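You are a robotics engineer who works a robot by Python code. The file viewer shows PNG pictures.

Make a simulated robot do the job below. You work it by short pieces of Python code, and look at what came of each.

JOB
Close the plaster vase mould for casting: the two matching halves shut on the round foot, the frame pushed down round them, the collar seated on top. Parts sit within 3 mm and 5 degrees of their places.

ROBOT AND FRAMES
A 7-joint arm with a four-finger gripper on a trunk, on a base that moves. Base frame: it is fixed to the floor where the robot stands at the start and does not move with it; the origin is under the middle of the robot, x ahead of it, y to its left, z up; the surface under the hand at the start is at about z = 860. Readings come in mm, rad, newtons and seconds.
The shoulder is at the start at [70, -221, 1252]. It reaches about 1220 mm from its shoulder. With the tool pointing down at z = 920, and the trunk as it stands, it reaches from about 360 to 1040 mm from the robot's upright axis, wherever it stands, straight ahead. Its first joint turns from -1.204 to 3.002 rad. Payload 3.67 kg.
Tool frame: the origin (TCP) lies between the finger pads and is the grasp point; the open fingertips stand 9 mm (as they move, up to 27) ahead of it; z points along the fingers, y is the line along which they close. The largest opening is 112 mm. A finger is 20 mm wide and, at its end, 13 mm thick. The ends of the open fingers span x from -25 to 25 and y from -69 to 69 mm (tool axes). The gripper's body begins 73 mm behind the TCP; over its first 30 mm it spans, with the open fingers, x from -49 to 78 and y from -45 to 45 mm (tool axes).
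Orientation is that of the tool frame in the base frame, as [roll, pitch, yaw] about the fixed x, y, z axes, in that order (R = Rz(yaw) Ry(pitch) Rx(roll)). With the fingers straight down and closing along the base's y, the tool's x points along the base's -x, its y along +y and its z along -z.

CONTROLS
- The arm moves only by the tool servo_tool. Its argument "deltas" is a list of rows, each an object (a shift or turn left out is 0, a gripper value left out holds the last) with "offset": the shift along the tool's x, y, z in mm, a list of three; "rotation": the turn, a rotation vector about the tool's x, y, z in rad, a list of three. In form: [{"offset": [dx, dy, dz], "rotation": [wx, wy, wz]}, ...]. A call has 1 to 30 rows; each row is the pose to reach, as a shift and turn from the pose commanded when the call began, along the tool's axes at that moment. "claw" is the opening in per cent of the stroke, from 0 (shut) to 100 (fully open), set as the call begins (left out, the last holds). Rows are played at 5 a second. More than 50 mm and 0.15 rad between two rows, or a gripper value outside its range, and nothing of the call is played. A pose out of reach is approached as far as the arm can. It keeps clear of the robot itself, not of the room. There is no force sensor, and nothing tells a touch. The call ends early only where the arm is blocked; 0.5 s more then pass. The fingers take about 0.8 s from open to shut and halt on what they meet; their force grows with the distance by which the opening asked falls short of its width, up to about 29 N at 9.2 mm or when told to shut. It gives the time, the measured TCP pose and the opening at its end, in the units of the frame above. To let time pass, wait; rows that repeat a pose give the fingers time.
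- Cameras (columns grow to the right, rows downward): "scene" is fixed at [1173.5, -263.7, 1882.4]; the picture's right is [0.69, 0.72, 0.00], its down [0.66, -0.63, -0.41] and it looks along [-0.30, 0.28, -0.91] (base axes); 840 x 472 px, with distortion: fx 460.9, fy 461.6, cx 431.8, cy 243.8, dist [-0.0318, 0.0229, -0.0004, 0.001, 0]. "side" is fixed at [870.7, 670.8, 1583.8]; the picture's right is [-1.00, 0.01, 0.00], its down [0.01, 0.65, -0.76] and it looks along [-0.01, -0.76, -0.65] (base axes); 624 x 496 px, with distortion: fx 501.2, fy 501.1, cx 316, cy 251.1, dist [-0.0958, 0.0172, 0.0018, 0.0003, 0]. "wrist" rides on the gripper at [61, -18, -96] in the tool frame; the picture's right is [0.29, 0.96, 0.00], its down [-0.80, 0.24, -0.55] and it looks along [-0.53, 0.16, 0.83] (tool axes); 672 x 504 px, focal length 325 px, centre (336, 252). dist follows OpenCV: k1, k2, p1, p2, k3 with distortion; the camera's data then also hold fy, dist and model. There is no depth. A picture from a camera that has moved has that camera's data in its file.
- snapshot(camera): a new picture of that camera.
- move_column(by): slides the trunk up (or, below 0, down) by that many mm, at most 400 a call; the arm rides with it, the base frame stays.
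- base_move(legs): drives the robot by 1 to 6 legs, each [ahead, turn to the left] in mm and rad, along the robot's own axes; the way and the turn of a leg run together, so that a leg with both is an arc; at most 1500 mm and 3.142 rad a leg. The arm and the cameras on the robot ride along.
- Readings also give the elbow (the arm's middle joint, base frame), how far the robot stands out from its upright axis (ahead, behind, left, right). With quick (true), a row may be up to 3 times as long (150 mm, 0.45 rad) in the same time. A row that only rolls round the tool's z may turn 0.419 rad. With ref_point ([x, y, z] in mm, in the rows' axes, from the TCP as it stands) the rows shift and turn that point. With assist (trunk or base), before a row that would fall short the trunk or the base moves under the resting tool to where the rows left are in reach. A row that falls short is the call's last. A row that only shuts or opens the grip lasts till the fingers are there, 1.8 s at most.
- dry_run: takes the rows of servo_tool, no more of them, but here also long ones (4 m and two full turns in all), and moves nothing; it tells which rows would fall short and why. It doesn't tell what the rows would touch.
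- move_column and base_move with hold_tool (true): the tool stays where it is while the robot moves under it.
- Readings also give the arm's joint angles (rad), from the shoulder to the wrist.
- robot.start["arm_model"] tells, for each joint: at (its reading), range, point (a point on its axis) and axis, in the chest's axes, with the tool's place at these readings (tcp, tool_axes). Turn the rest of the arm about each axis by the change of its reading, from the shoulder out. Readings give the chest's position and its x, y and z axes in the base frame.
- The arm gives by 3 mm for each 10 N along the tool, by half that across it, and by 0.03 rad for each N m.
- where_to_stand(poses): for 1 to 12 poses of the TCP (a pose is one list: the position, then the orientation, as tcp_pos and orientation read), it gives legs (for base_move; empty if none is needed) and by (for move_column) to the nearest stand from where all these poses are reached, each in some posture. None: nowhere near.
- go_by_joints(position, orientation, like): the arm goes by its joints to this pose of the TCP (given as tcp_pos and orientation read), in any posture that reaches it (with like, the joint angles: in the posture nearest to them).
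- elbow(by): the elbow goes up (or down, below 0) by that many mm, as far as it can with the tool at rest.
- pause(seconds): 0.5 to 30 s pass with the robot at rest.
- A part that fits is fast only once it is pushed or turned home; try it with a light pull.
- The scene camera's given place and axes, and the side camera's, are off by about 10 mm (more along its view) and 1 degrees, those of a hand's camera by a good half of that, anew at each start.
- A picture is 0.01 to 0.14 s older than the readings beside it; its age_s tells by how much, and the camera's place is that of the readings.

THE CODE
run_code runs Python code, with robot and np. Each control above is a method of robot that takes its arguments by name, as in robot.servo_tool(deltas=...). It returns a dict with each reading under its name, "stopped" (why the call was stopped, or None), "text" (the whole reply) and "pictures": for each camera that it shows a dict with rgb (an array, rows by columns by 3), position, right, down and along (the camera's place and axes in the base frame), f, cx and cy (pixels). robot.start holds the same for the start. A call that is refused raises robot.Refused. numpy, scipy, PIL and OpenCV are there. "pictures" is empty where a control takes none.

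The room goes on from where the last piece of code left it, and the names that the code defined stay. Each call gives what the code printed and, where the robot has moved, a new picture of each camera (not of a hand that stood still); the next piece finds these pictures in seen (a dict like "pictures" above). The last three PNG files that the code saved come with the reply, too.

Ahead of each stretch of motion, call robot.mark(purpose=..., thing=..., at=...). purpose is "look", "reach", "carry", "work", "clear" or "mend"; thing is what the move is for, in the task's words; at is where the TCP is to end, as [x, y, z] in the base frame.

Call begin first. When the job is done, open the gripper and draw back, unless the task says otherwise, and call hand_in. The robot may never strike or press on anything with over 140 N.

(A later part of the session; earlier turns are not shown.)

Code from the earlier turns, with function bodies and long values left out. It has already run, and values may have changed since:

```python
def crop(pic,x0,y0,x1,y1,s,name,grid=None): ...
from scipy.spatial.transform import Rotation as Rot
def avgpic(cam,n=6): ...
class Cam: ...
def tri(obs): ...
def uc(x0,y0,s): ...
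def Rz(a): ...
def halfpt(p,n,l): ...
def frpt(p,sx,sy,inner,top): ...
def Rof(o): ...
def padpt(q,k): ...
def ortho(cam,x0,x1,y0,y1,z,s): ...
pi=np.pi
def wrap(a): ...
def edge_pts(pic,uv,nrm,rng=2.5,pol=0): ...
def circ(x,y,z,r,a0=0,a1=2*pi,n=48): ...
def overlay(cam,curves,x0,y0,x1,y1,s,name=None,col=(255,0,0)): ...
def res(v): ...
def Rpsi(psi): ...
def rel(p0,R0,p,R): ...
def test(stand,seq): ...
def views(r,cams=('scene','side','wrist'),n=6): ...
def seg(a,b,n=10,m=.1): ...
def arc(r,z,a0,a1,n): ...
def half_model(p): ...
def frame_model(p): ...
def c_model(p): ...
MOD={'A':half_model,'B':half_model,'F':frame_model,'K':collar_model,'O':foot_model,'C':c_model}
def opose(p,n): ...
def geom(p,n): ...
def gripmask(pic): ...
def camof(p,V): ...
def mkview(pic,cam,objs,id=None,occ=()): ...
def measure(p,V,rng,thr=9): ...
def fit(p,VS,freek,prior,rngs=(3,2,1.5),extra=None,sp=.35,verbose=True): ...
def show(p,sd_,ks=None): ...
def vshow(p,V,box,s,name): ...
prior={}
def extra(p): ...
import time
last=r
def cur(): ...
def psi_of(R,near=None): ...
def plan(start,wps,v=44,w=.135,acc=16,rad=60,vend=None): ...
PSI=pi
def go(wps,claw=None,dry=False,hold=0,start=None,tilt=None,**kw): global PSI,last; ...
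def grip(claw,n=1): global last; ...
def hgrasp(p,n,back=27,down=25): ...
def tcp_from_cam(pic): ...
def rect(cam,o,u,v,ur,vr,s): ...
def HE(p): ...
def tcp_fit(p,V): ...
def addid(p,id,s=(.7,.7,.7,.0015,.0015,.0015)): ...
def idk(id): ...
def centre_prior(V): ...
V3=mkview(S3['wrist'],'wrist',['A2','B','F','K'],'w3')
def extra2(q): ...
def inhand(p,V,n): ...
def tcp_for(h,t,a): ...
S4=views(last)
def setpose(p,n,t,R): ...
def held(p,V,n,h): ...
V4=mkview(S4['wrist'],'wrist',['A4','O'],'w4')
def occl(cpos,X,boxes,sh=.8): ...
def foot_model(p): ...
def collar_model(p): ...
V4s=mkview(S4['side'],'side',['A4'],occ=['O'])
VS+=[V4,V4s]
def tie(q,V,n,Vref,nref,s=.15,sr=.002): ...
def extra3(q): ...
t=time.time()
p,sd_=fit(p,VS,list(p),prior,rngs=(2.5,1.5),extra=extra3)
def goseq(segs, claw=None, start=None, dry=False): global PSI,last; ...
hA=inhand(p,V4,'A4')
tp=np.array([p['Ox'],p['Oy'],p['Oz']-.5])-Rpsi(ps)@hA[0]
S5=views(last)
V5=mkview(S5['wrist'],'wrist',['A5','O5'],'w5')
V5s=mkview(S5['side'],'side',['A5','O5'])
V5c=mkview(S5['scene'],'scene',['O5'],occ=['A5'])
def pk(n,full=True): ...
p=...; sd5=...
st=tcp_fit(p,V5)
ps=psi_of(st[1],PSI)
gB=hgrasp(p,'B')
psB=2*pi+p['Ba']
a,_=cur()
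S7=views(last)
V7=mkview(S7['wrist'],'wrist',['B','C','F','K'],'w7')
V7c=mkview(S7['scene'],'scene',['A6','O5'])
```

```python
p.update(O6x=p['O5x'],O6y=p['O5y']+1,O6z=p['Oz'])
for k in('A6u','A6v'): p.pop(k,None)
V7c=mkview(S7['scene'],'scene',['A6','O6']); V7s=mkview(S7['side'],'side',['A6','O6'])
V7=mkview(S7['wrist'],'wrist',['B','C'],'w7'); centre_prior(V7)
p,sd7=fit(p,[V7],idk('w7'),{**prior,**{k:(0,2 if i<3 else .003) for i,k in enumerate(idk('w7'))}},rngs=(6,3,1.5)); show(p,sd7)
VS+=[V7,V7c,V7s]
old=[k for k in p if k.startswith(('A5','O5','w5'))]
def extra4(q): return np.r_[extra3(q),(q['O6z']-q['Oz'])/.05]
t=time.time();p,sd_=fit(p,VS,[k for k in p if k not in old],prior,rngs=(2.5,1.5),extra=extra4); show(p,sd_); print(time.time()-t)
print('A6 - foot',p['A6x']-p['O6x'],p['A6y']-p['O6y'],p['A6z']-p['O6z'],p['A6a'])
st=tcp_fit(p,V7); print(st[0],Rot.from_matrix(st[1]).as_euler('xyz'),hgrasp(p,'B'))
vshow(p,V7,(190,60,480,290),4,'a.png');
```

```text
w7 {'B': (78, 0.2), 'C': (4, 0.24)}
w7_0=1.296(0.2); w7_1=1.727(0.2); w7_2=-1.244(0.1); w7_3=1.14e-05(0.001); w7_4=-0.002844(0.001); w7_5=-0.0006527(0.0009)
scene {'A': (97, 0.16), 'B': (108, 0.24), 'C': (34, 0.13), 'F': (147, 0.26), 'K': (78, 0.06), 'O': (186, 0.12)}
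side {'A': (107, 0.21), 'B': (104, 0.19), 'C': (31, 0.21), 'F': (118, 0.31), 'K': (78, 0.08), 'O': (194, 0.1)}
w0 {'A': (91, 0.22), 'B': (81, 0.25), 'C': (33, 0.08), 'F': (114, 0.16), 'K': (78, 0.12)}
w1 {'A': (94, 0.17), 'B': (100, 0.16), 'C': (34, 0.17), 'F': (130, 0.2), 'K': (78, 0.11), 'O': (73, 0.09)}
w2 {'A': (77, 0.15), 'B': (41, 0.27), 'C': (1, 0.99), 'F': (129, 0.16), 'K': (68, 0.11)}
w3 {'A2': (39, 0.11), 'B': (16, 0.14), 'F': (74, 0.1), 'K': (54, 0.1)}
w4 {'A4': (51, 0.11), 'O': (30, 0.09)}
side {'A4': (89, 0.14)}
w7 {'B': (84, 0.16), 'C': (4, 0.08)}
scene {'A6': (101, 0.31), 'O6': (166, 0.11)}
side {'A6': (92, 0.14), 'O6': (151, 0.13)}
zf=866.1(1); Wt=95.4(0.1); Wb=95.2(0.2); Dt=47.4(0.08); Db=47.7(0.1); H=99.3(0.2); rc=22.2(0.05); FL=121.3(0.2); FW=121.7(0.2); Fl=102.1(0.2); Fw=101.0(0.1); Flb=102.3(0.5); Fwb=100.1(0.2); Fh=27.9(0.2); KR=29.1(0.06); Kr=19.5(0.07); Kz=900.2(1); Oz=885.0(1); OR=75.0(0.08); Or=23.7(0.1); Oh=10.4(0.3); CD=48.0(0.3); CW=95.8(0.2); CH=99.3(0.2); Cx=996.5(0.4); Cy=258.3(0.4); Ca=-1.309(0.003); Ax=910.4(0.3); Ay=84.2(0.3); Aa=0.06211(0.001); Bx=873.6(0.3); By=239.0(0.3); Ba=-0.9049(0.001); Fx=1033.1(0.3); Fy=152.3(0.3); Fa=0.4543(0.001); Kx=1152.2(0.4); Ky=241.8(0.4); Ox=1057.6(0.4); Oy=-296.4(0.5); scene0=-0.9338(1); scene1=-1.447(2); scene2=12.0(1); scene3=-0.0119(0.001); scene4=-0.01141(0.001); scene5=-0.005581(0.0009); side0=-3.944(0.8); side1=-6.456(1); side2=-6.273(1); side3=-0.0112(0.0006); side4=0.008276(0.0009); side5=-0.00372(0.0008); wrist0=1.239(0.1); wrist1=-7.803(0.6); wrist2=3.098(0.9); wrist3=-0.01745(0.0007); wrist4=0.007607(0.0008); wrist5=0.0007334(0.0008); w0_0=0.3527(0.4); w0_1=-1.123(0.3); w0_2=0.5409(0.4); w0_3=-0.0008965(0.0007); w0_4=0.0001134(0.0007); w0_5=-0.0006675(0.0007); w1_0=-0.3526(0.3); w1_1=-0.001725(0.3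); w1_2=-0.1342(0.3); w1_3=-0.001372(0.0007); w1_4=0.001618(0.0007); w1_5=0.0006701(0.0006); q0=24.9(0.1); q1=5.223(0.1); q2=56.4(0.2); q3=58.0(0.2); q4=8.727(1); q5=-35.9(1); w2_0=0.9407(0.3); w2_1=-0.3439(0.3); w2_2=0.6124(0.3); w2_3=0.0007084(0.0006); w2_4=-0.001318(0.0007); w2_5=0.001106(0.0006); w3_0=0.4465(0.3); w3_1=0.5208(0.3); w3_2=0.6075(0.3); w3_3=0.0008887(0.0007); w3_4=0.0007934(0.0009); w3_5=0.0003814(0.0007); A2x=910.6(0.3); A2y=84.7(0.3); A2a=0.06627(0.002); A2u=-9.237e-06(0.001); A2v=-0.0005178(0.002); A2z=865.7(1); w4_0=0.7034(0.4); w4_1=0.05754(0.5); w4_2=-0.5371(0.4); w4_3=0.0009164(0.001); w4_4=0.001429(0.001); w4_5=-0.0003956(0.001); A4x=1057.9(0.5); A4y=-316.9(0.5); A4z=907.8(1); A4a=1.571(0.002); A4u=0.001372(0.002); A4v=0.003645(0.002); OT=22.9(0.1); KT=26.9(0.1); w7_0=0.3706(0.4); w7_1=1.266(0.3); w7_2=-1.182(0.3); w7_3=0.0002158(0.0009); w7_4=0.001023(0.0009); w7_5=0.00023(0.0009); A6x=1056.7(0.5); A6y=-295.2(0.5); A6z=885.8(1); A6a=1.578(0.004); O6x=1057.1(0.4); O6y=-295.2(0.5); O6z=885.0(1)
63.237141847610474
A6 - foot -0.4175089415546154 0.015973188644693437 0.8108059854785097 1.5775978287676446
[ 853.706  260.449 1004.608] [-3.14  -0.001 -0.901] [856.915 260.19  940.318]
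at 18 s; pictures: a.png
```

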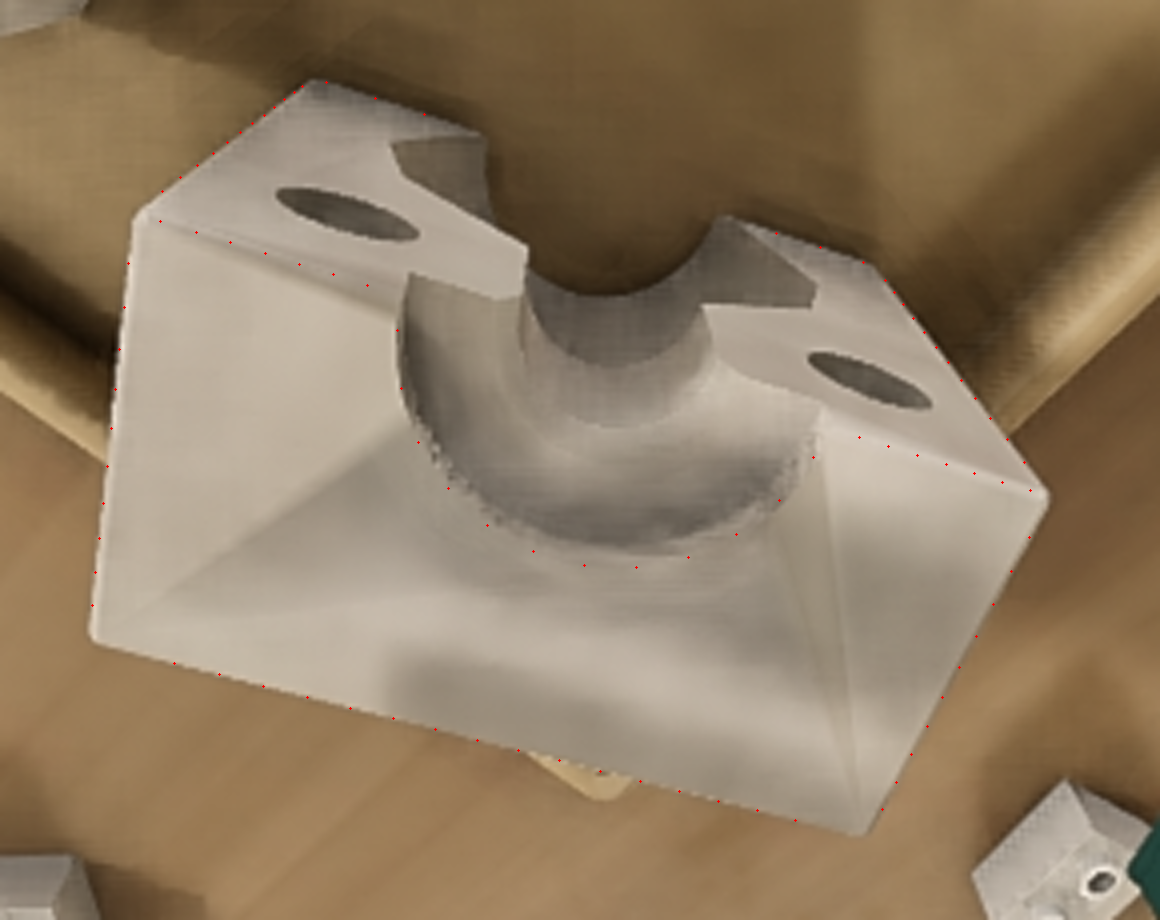

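```python
gB=hgrasp(p,'B',back=27.5); psB=2*pi+p['Ba']
robot.mark(purpose='reach',thing='mould half with sockets',at=[float(x) for x in gB])
go([[gB[0],gB[1],gB[2],psB]],start=st,v=26,acc=13)
grip(70)
S8=views(last)
addid(p,'w8'); V8=mkview(S8['wrist'],'wrist',['B8','C'],'w8'); centre_prior(V8)
t,R=opose(p,'B'); setpose(p,'B8',t,R)
pr={**prior,'B8z':(p['zf'],.3),'B8u':(0,.002),'B8v':(0,.002),'B8x':(p['Bx'],1),'B8y':(p['By'],1)}
p,sd8=fit(p,[V8],idk('w8')+pk('B8'),pr,rngs=(7,4,2,1.5)); show(p,sd8)
hB=inhand(p,V8,'B8'); print(hB[0],Rot.from_matrix(hB[1]@Rpsi(0).T).as_rotvec(),tcp_fit(p,V8)[0])
vshow(p,V8,(100,70,560,450),3,'a.png');
```

```text
target [856.607 260.583 940.318   5.378] rows 4 | tcp [856.2, 261.7, 939.7] [3.139, -0.001, -0.911] grip 111.7 stopped None t 18.8 q [2.169, -0.213, 0.731, 1.717, -0.806, -0.698, -0.89]
tcp [855.8, 262.1, 940.1] [3.141, -0.001, -0.911] grip 96.0 stopped None t 19.6
w8 {'B8': (47, 0.11)}
w8_0=0.6547(0.5); w8_1=0.3484(0.4); w8_2=-0.9947(0.4); w8_3=0.0005738(0.001); w8_4=0.0005089(0.001); w8_5=-0.0003997(0.001); B8x=873.4(0.5); B8y=240.2(0.5); B8z=865.9(0.3); B8a=-0.9064(0.002); B8u=0.0001417(0.001); B8v=-0.001062(0.001)
[27.941 -0.479 73.998] [ 0.001  0.001 -0.005] [855.993 262.08  939.937]
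at 20 s; pictures: scene, wrist, side, a.png
```

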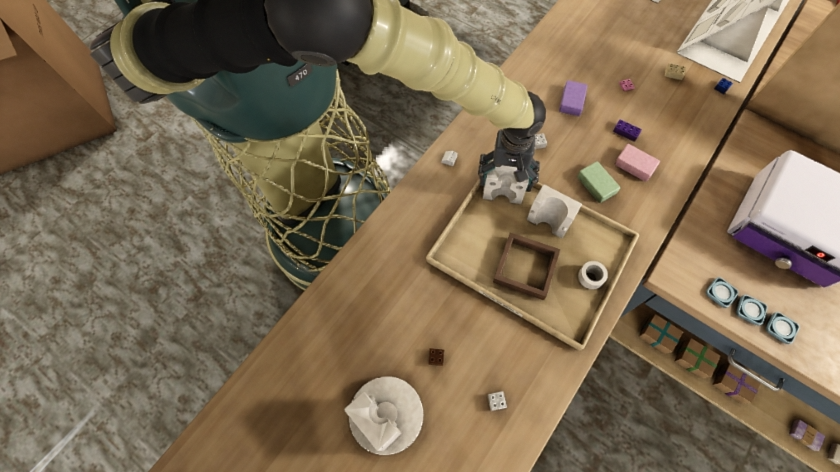

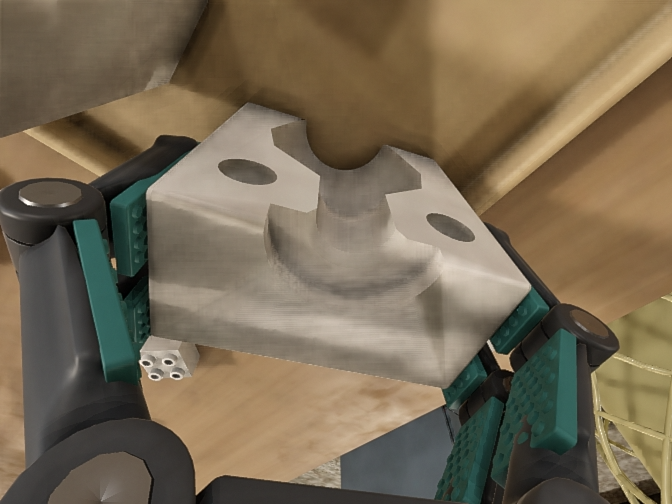

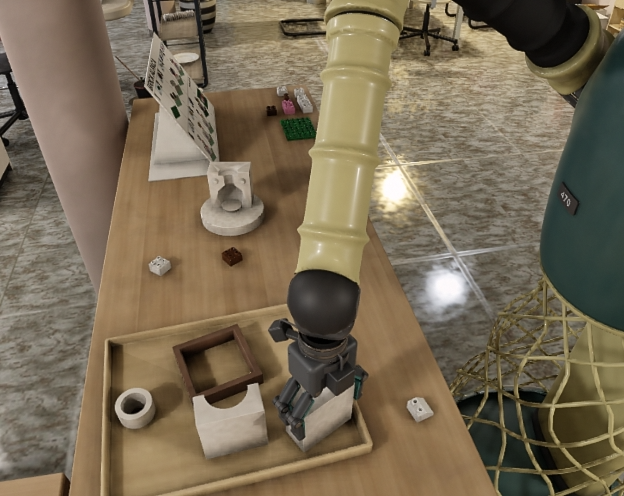

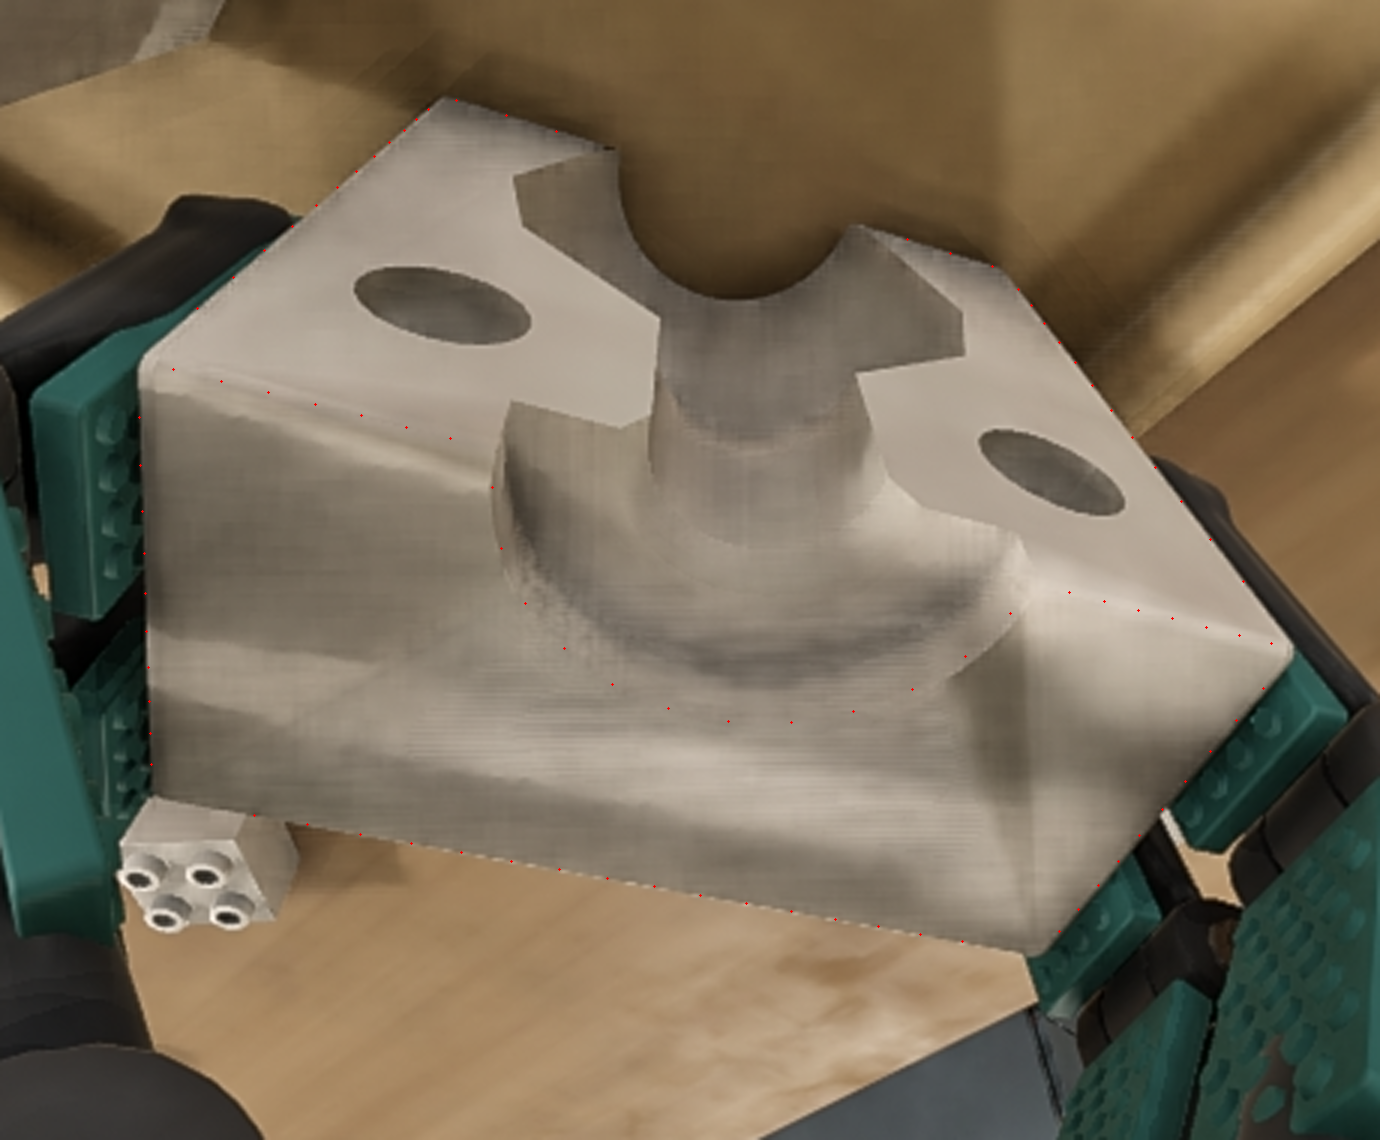

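```python
tA,RA=opose(p,'A6')
tp,tR=tcp_for(hB,tA+RA@[22,0,0],p['A6a']+pi); ps=psi_of(tR,1.5*pi); print(tp,ps)
robot.mark(purpose='carry',thing='mould half with sockets',at=[float(tp[0]),float(tp[1]-22),float(tp[2])])
st=tcp_fit(p,V8)
go([[st[0][0],st[0][1],1025,PSI],[tp[0],tp[1]+6,1020,ps],[tp[0],tp[1],978,ps]],start=st,rad=[40,35],acc=13,vend=10)
S9=views(last)
addid(p,'w9'); V9=mkview(S9['wrist'],'wrist',['B9','A6','O6'],'w9'); centre_prior(V9); held(p,V9,'B9',hB)
V9s=mkview(S9['side'],'side',['B9'],occ=['A6','O6'])
vshow(p,V9,(0,0,672,504),2,'a.png'); vshow(p,V9s,(190,135,275,245),10,'b.png');
```

```text
[1056.076 -245.36   959.839] 4.714076553127132
target [1056.076 -245.36   978.       4.714] rows 18 | tcp [1057.9, -246.5, 977.0] [3.137, 0.001, -1.565] grip 96.0 stopped None t 24.1 q [2.246, 0.452, 0.314, 1.669, -0.789, -0.785, -1.049]
at 24 s; pictures: scene, wrist, side, a.png, b.png
```

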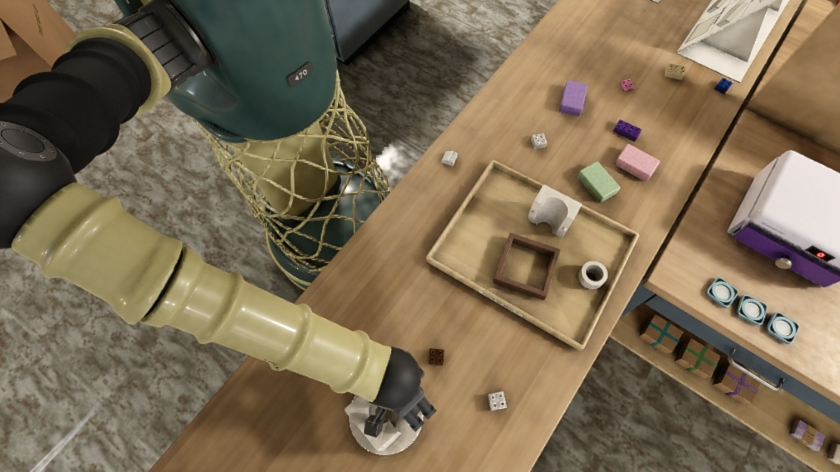

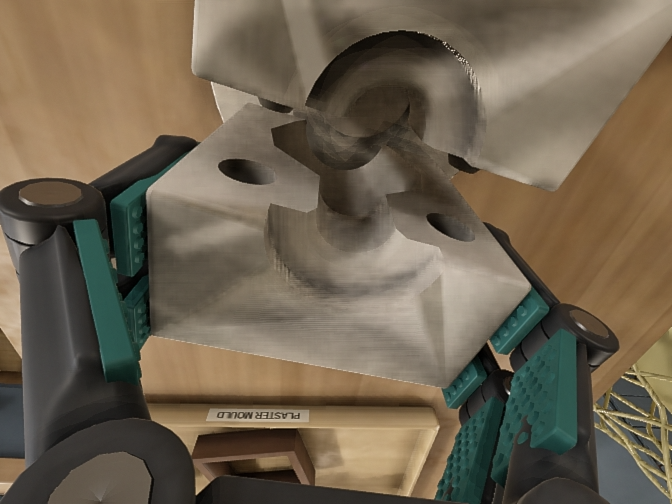

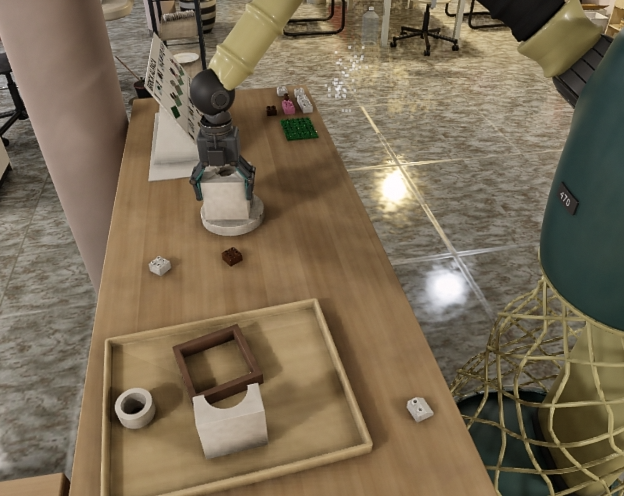

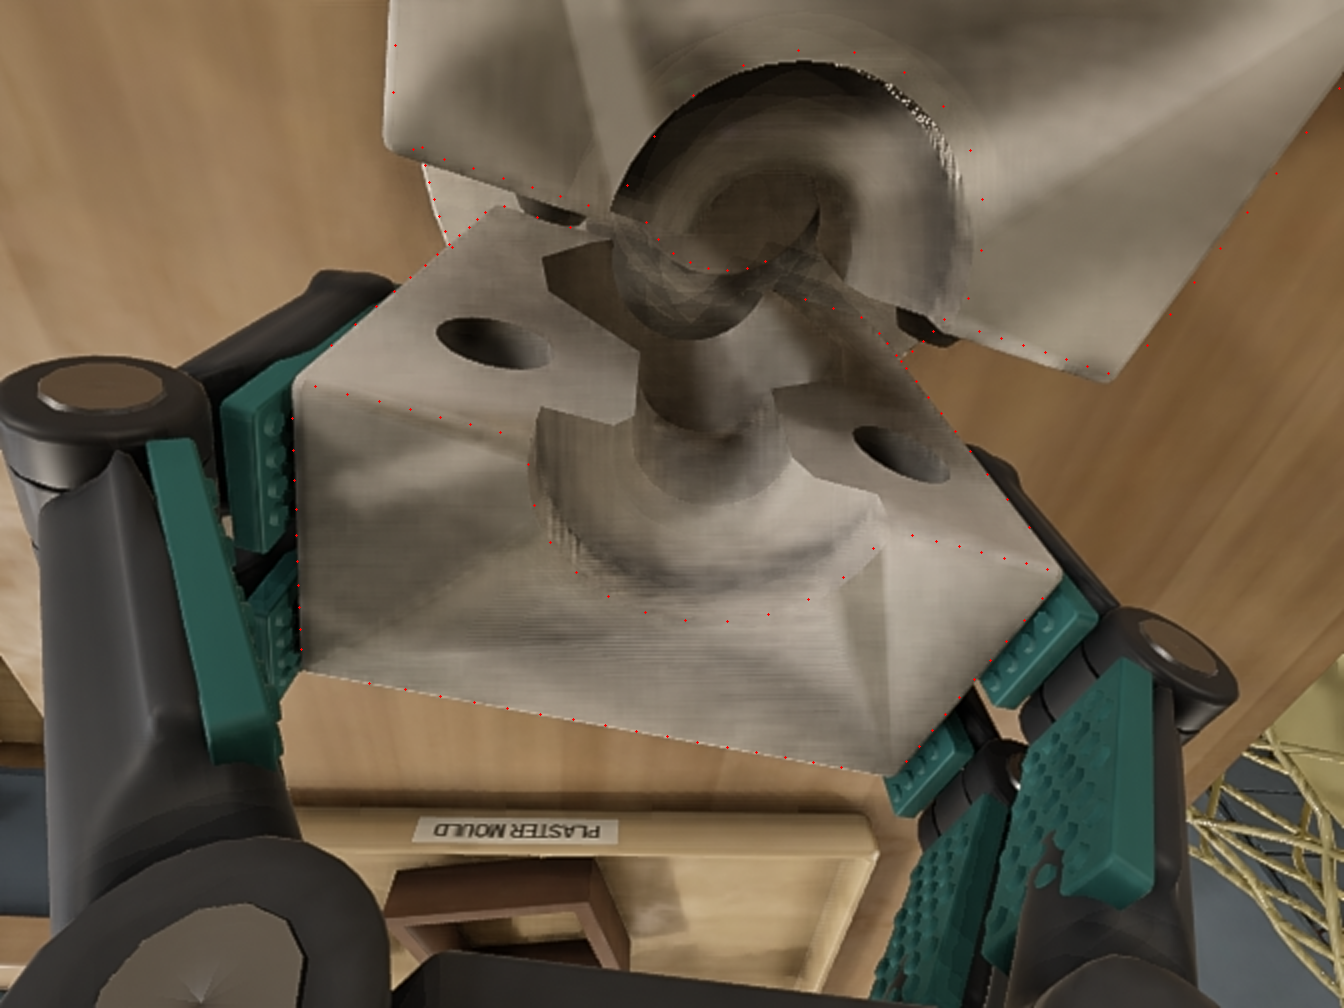

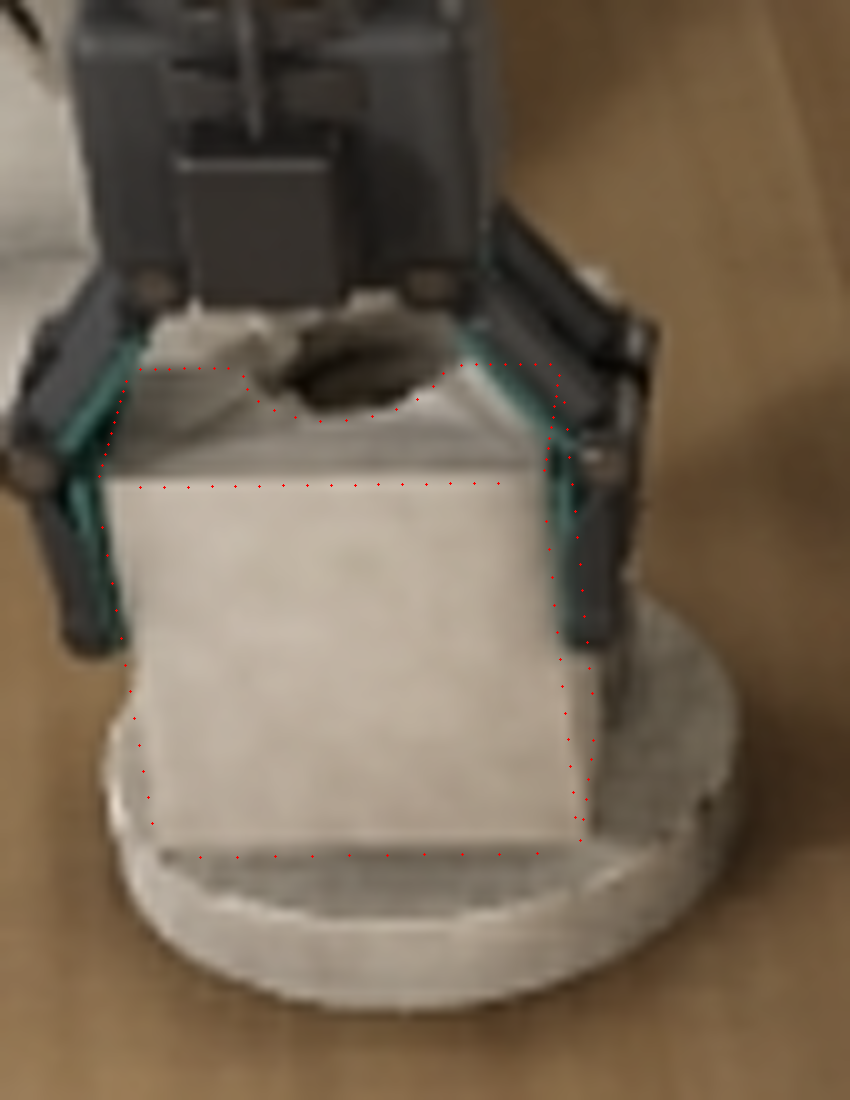

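```python
pr={**prior,**{k:(0,1.2 if i<3 else .0015) for i,k in enumerate(idk('w9'))},'A6x':(p['A6x'],.4),'A6y':(p['A6y'],.4),'A6z':(p['A6z'],.4),'A6a':(p['A6a'],.006)}
V9s['bad']=[(190,135,275,180)]
p,sd9=fit(p,[V9,V9s],idk('w9')+pk('B9')+['A6x','A6y','A6z','A6a'],pr,rngs=(7,4,2,1.5),extra=lambda q:tie(q,V9,'B9',V8,'B8',.15,.002)); show(p,sd9)
def relpose(p,a,b):
    ta,Ra=opose(p,a); tb,Rb=opose(p,b); return Ra.T@(tb-ta),Rot.from_matrix(Ra.T@Rb@Rz(pi)).as_rotvec()
print('B in A',relpose(p,'A6','B9'),'tcp',tcp_fit(p,V9)[0],Rot.from_matrix(tcp_fit(p,V9)[1]).as_euler('xyz'), 'in hand',inhand(p,V9,'B9')[0])
vshow(p,V9,(140,0,672,400),2.5 and 3,'a.png'); vshow(p,V9s,(190,135,275,245),10,'b.png');
```

```text
w9 {'B9': (48, 0.24), 'A6': (26, 0.11), 'O6': (12, 0.11)}
side {'B9': (61, 0.12)}
w9_0=1.286(0.2); w9_1=-0.4945(0.2); w9_2=-1.486(0.2); w9_3=-0.0006192(0.001); w9_4=0.000135(0.001); w9_5=-0.0005896(0.001); B9x=1058.9(0.1); B9y=-274.4(0.1); B9z=903.6(0.2); B9a=-1.557(0.002); B9u=-0.001351(0.002); B9v=0.001901(0.002); A6x=1056.8(0.1); A6y=-295.4(0.1); A6z=886.6(0.2); A6a=1.573(0.002)
B in A (array([21.031, -2.162, 16.997]), array([ 0.001, -0.002,  0.011])) tcp [1058.357 -246.714  977.508] [ 3.14   0.002 -1.563] in hand [27.826 -0.406 73.822]
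at 24 s; pictures: a.png, b.png
```

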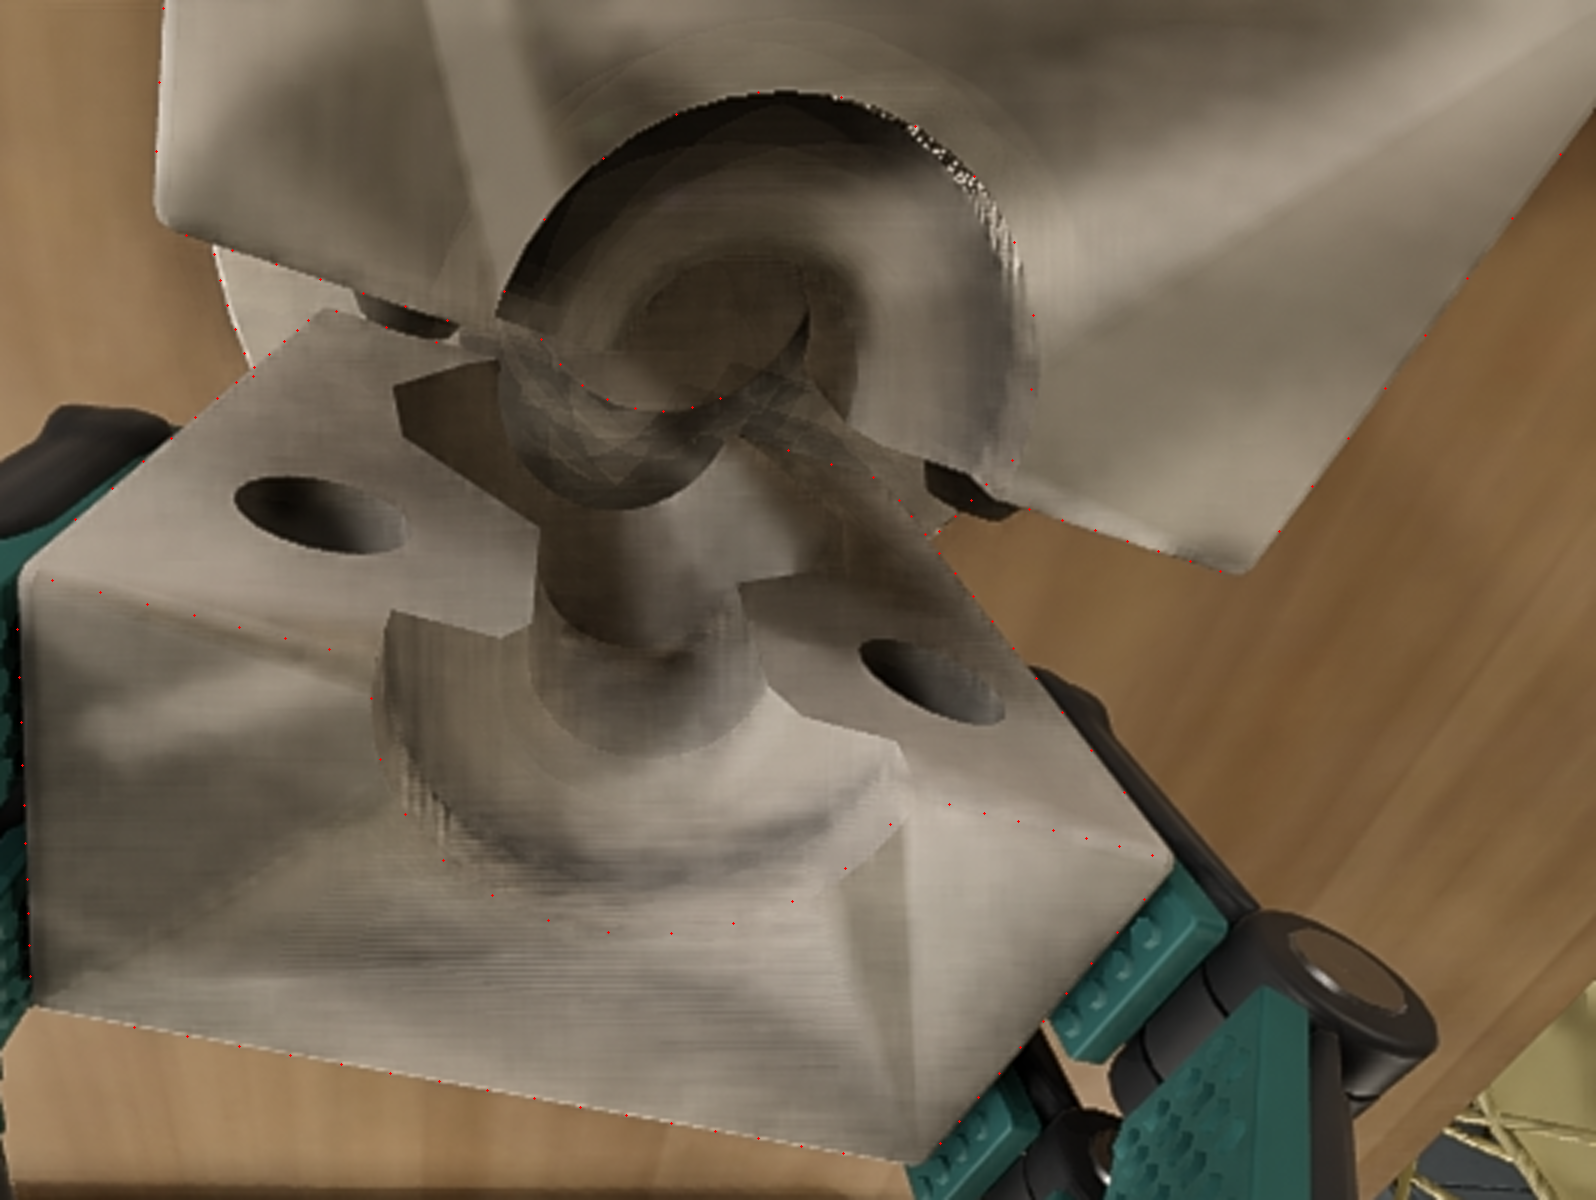

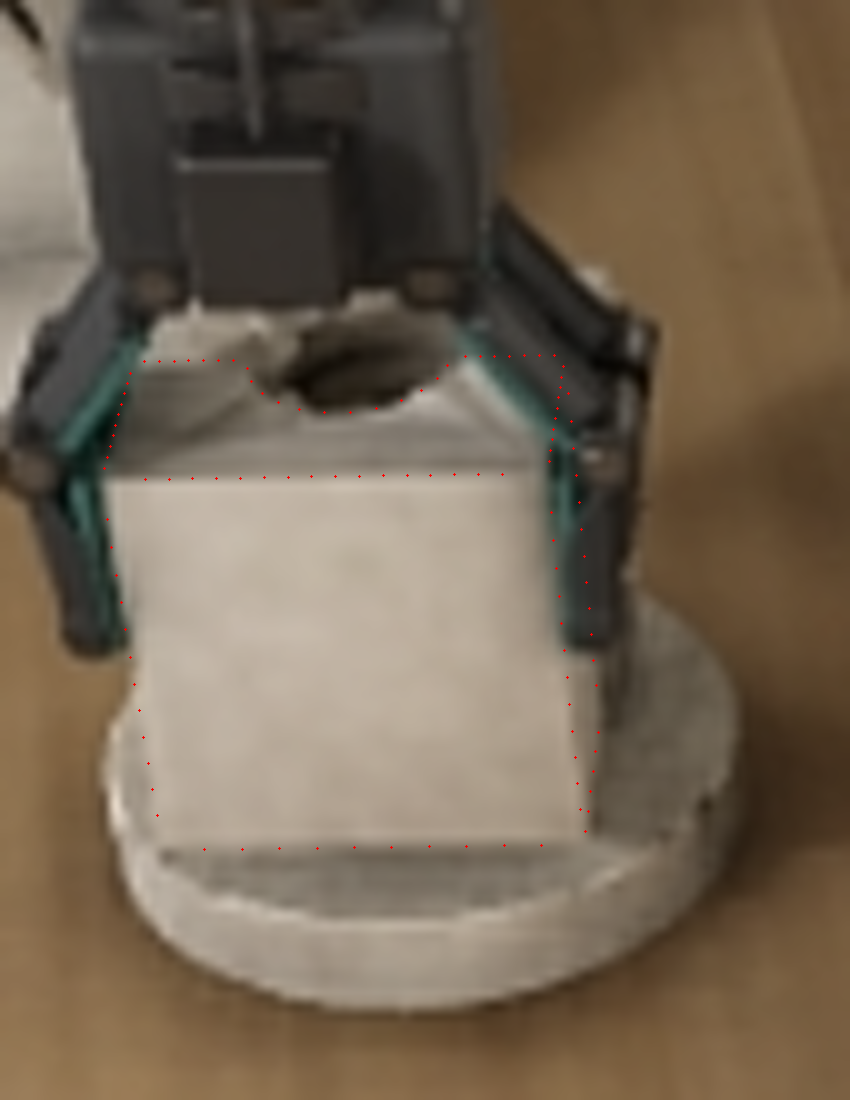

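```python
hB=inhand(p,V9,'B9'); st=tcp_fit(p,V9); tA,RA=opose(p,'A6')
tp,tR=tcp_for(hB,tA+[0,0,-.3],p['A6a']+pi); ps=psi_of(tR,1.5*pi); fw=RA[:,0]; print(tp,ps)
robot.mark(purpose='carry',thing='mould half with sockets',at=[float(a) for a in tp])
goseq([([list(tp+fw*19)+[ps]],dict(v=10,acc=8,vend=3)),([list(tp+fw*9)+[ps]],dict(v=6,acc=3,vend=3))],start=st)
def meas_pair(tag,hprev,Vprev,nprev,An,rngs=(7,4,2,1.5),s=.3):
    global p
    S=views(last); id='w'+tag; Bn='B'+tag; A2='A'+tag
    for k in 'xyza': p[A2+k]=p[An+k]
    addid(p,id); V=mkview(S['wrist'],'wrist',[Bn,A2],id,occ=['O6']); centre_prior(V); held(p,V,Bn,hprev)
    Vs=mkview(S['side'],'side',[Bn],occ=[A2,'O6']); Vs['bad']=[(190,135,275,178)]
    pr={**prior,**{k:(0,1.2 if i<3 else .0015) for i,k in enumerate(idk(id))},A2+'x':(p[An+'x'],s),A2+'y':(p[An+'y'],s),A2+'z':(p[An+'z'],.2),A2+'a':(p[An+'a'],s/60)}
    p,sd=fit(p,[V,Vs],idk(id)+pk(Bn)+[A2+k for k in 'xyza'],pr,rngs=rngs,extra=lambda q:tie(q,V,Bn,Vprev,nprev,.2,.003)); show(p,sd)
    print('B in A',relpose(p,A2,Bn),'tcp',tcp_fit(p,V)[0],Rot.from_matrix(tcp_fit(p,V)[1]).as_euler('xyz'),'in hand',inhand(p,V,Bn)[0])
    vshow(p,V,(120,0,672,400),3,'a.png'); vshow(p,Vs,(190,135,275,245),10,'b.png')
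    return S,V
S10,V10=meas_pair('10',hB,V9,'B9','A6')
```

```text
[1056.457 -267.606  960.159] 4.708631881990781
target [1056.437 -258.606  960.159    4.709] rows 7 | tcp [1057.5, -257.7, 959.7] [3.138, 0.0, -1.573] grip 96.0 stopped None t 25.9
w10 {'B10': (29, 0.37), 'A10': (28, 0.21)}
side {'B10': (70, 0.2)}
w10_0=0.1694(0.2); w10_1=0.5521(0.3); w10_2=-2.055(0.2); w10_3=0.0002342(0.001); w10_4=-0.000294(0.001); w10_5=-0.0004641(0.001); B10x=1056.2(0.2); B10y=-286.1(0.4); B10z=887.3(0.2); B10a=-1.566(0.003); B10u=-0.003236(0.002); B10v=0.00195(0.003); A10x=1056.6(0.2); A10y=-295.5(0.3); A10z=886.7(0.2); A10a=1.573(0.002)
B in A (array([9.466, 0.374, 0.632]), array([ 0.003, -0.002,  0.003])) tcp [1056.018 -258.337  961.136] [ 3.138  0.003 -1.573] in hand [27.928 -0.519 73.778]
at 26 s; pictures: scene, wrist, side, a.png, b.png
```

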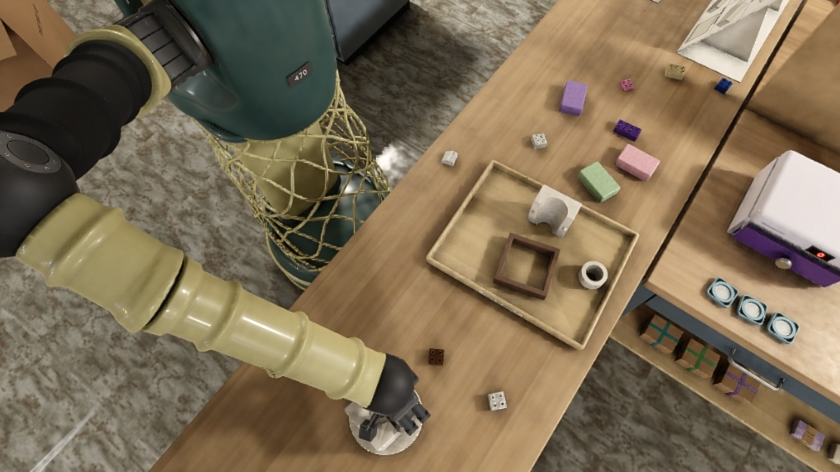

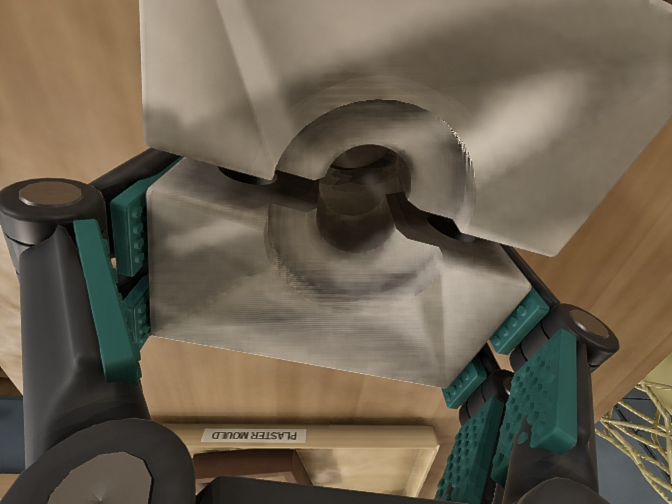

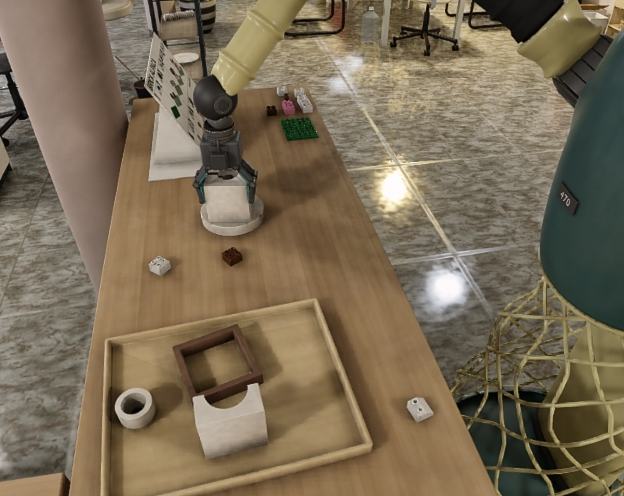

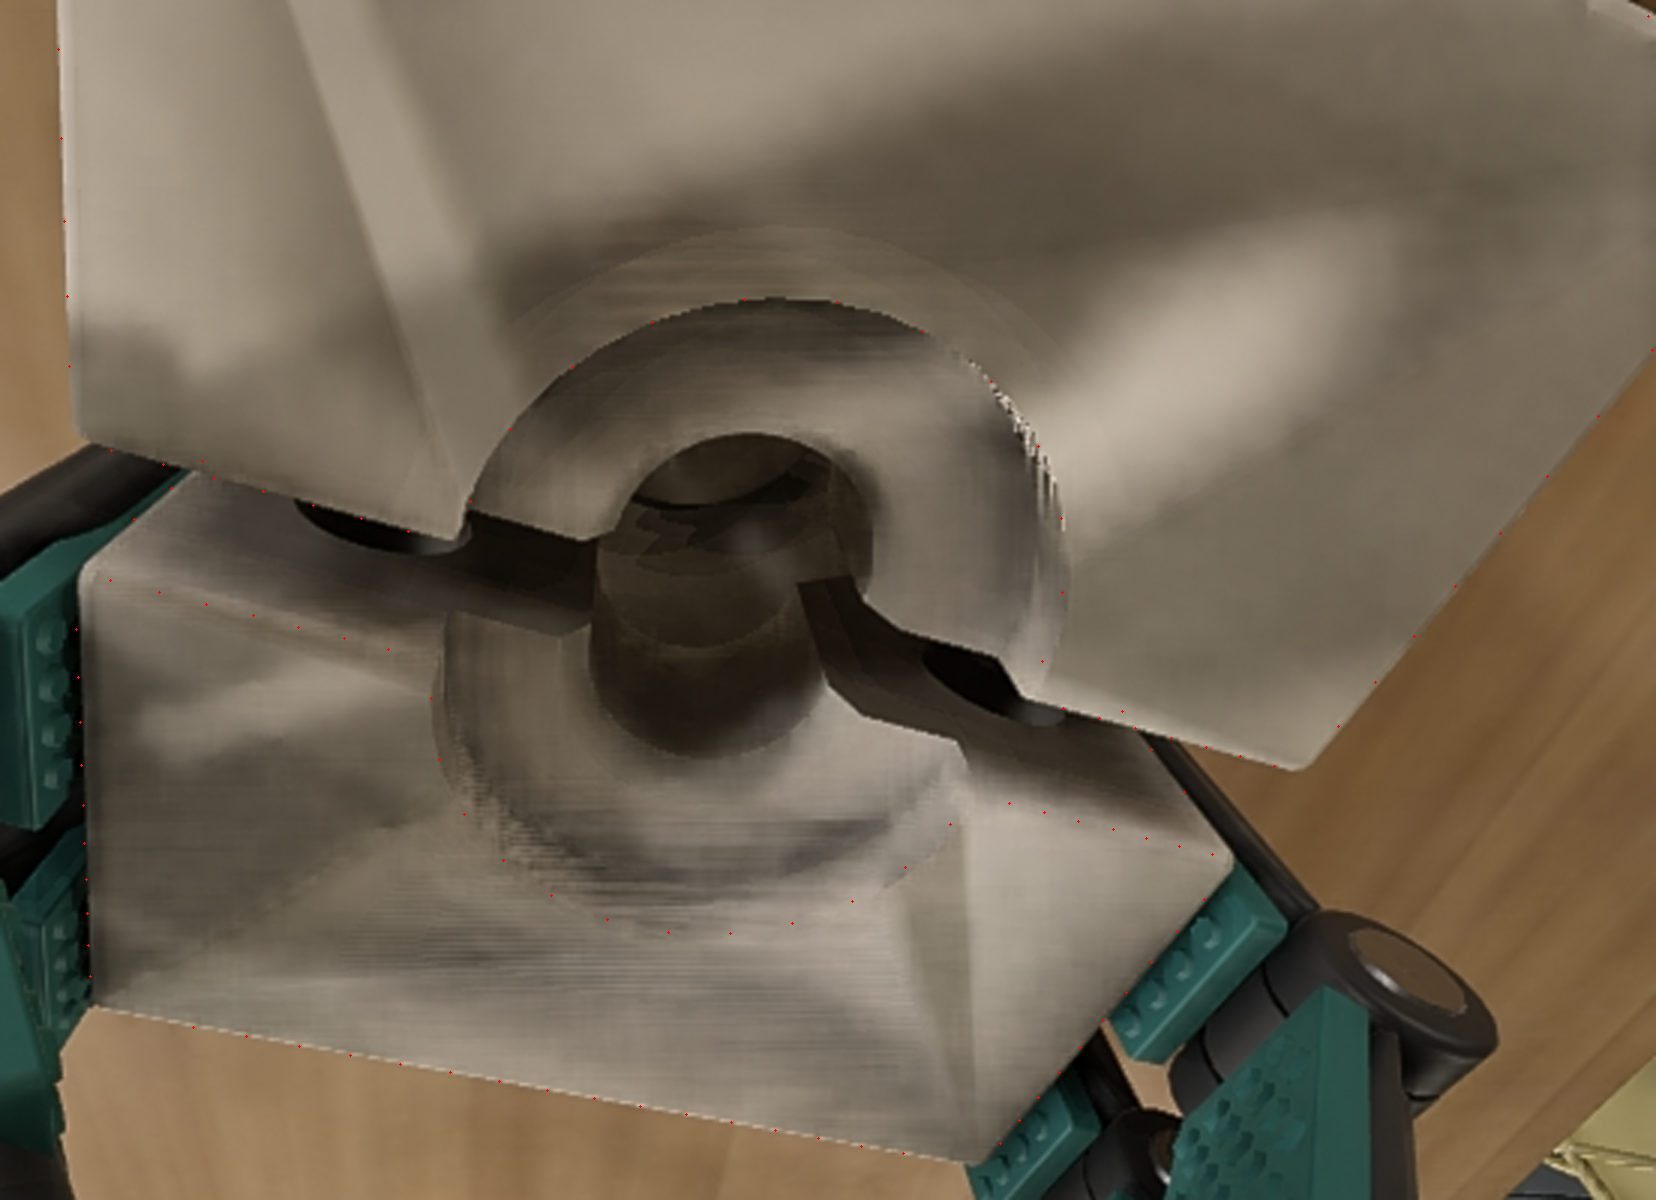

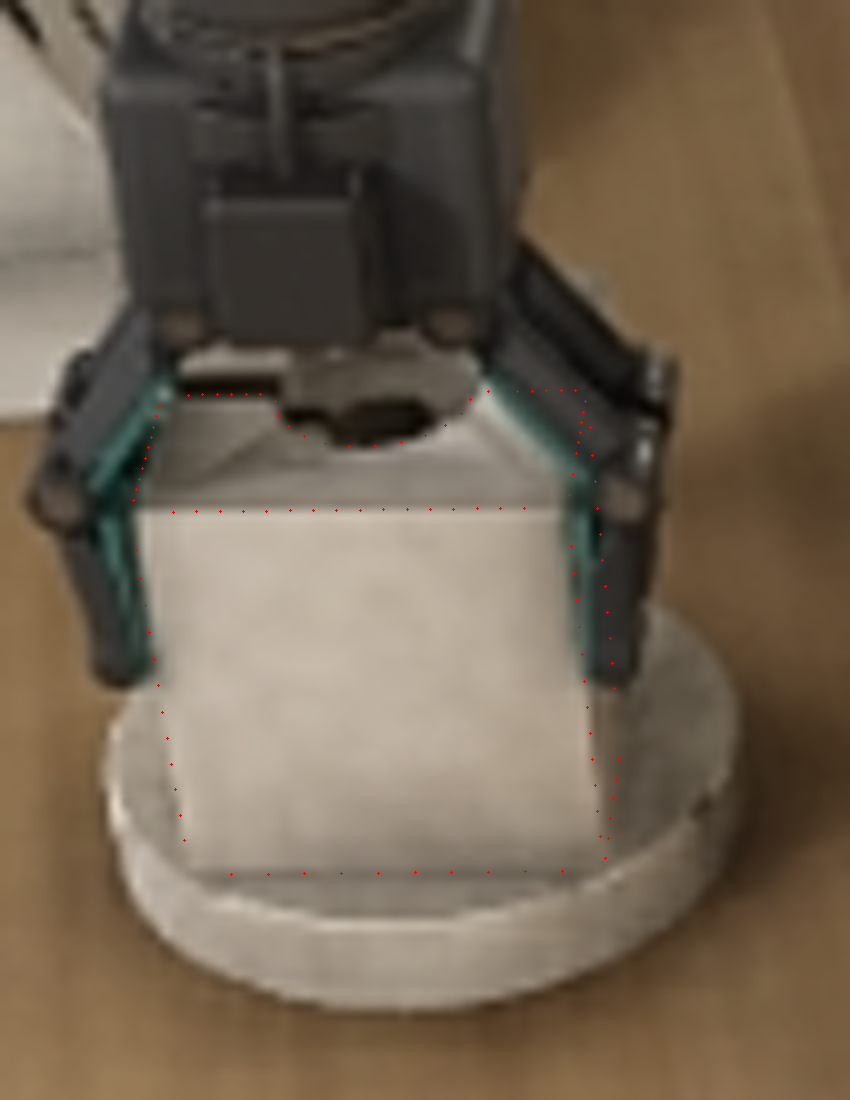

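```python
st=tcp_fit(p,V10); tA,RA=opose(p,'A10'); ps=psi_of(st[1],PSI)
tp=st[0]+RA@[-10.3,-.3,-.2]
robot.mark(purpose='work',thing='mould half with sockets',at=[float(a) for a in tp])
go([list(tp)+[ps-.002]],start=(st[0],Rpsi(ps)),v=4,acc=3,vend=2)
S11,V11=meas_pair('11',inhand(p,V10,'B10'),V10,'B10','A10',s=1.)
crop(S11['wrist'],120,100,600,400,3,'c.png');
```

```text
target [1056.336 -268.636  960.936    4.708] rows 4 | tcp [1058.0, -265.8, 959.4] [3.14, -0.001, -1.579] grip 96.0 stopped None t 27.1 q [2.231, 0.475, 0.297, 1.665, -0.808, -0.764, -1.051]
w11 {'B11': (32, 0.23), 'A11': (40, 0.27)}
side {'B11': (62, 0.21)}
w11_0=1.053(0.3); w11_1=0.376(0.4); w11_2=-0.5008(0.2); w11_3=0.0009327(0.001); w11_4=-0.0003171(0.001); w11_5=-0.0005773(0.001); B11x=1057.0(0.2); B11y=-294.3(0.5); B11z=886.7(0.2); B11a=-1.567(0.002); B11u=0.0003099(0.002); B11v=0.007081(0.002); A11x=1056.4(0.3); A11y=-295.5(0.4); A11z=886.6(0.2); A11a=1.566(0.002)
B in A (array([ 1.162, -0.564,  0.065]), array([-0.   , -0.007,  0.009])) tcp [1056.487 -266.564  960.406] [ 3.14   0.001 -1.578] in hand [27.809 -0.782 73.709]
at 27 s; pictures: scene, wrist, side, a.png, b.png, c.png
```

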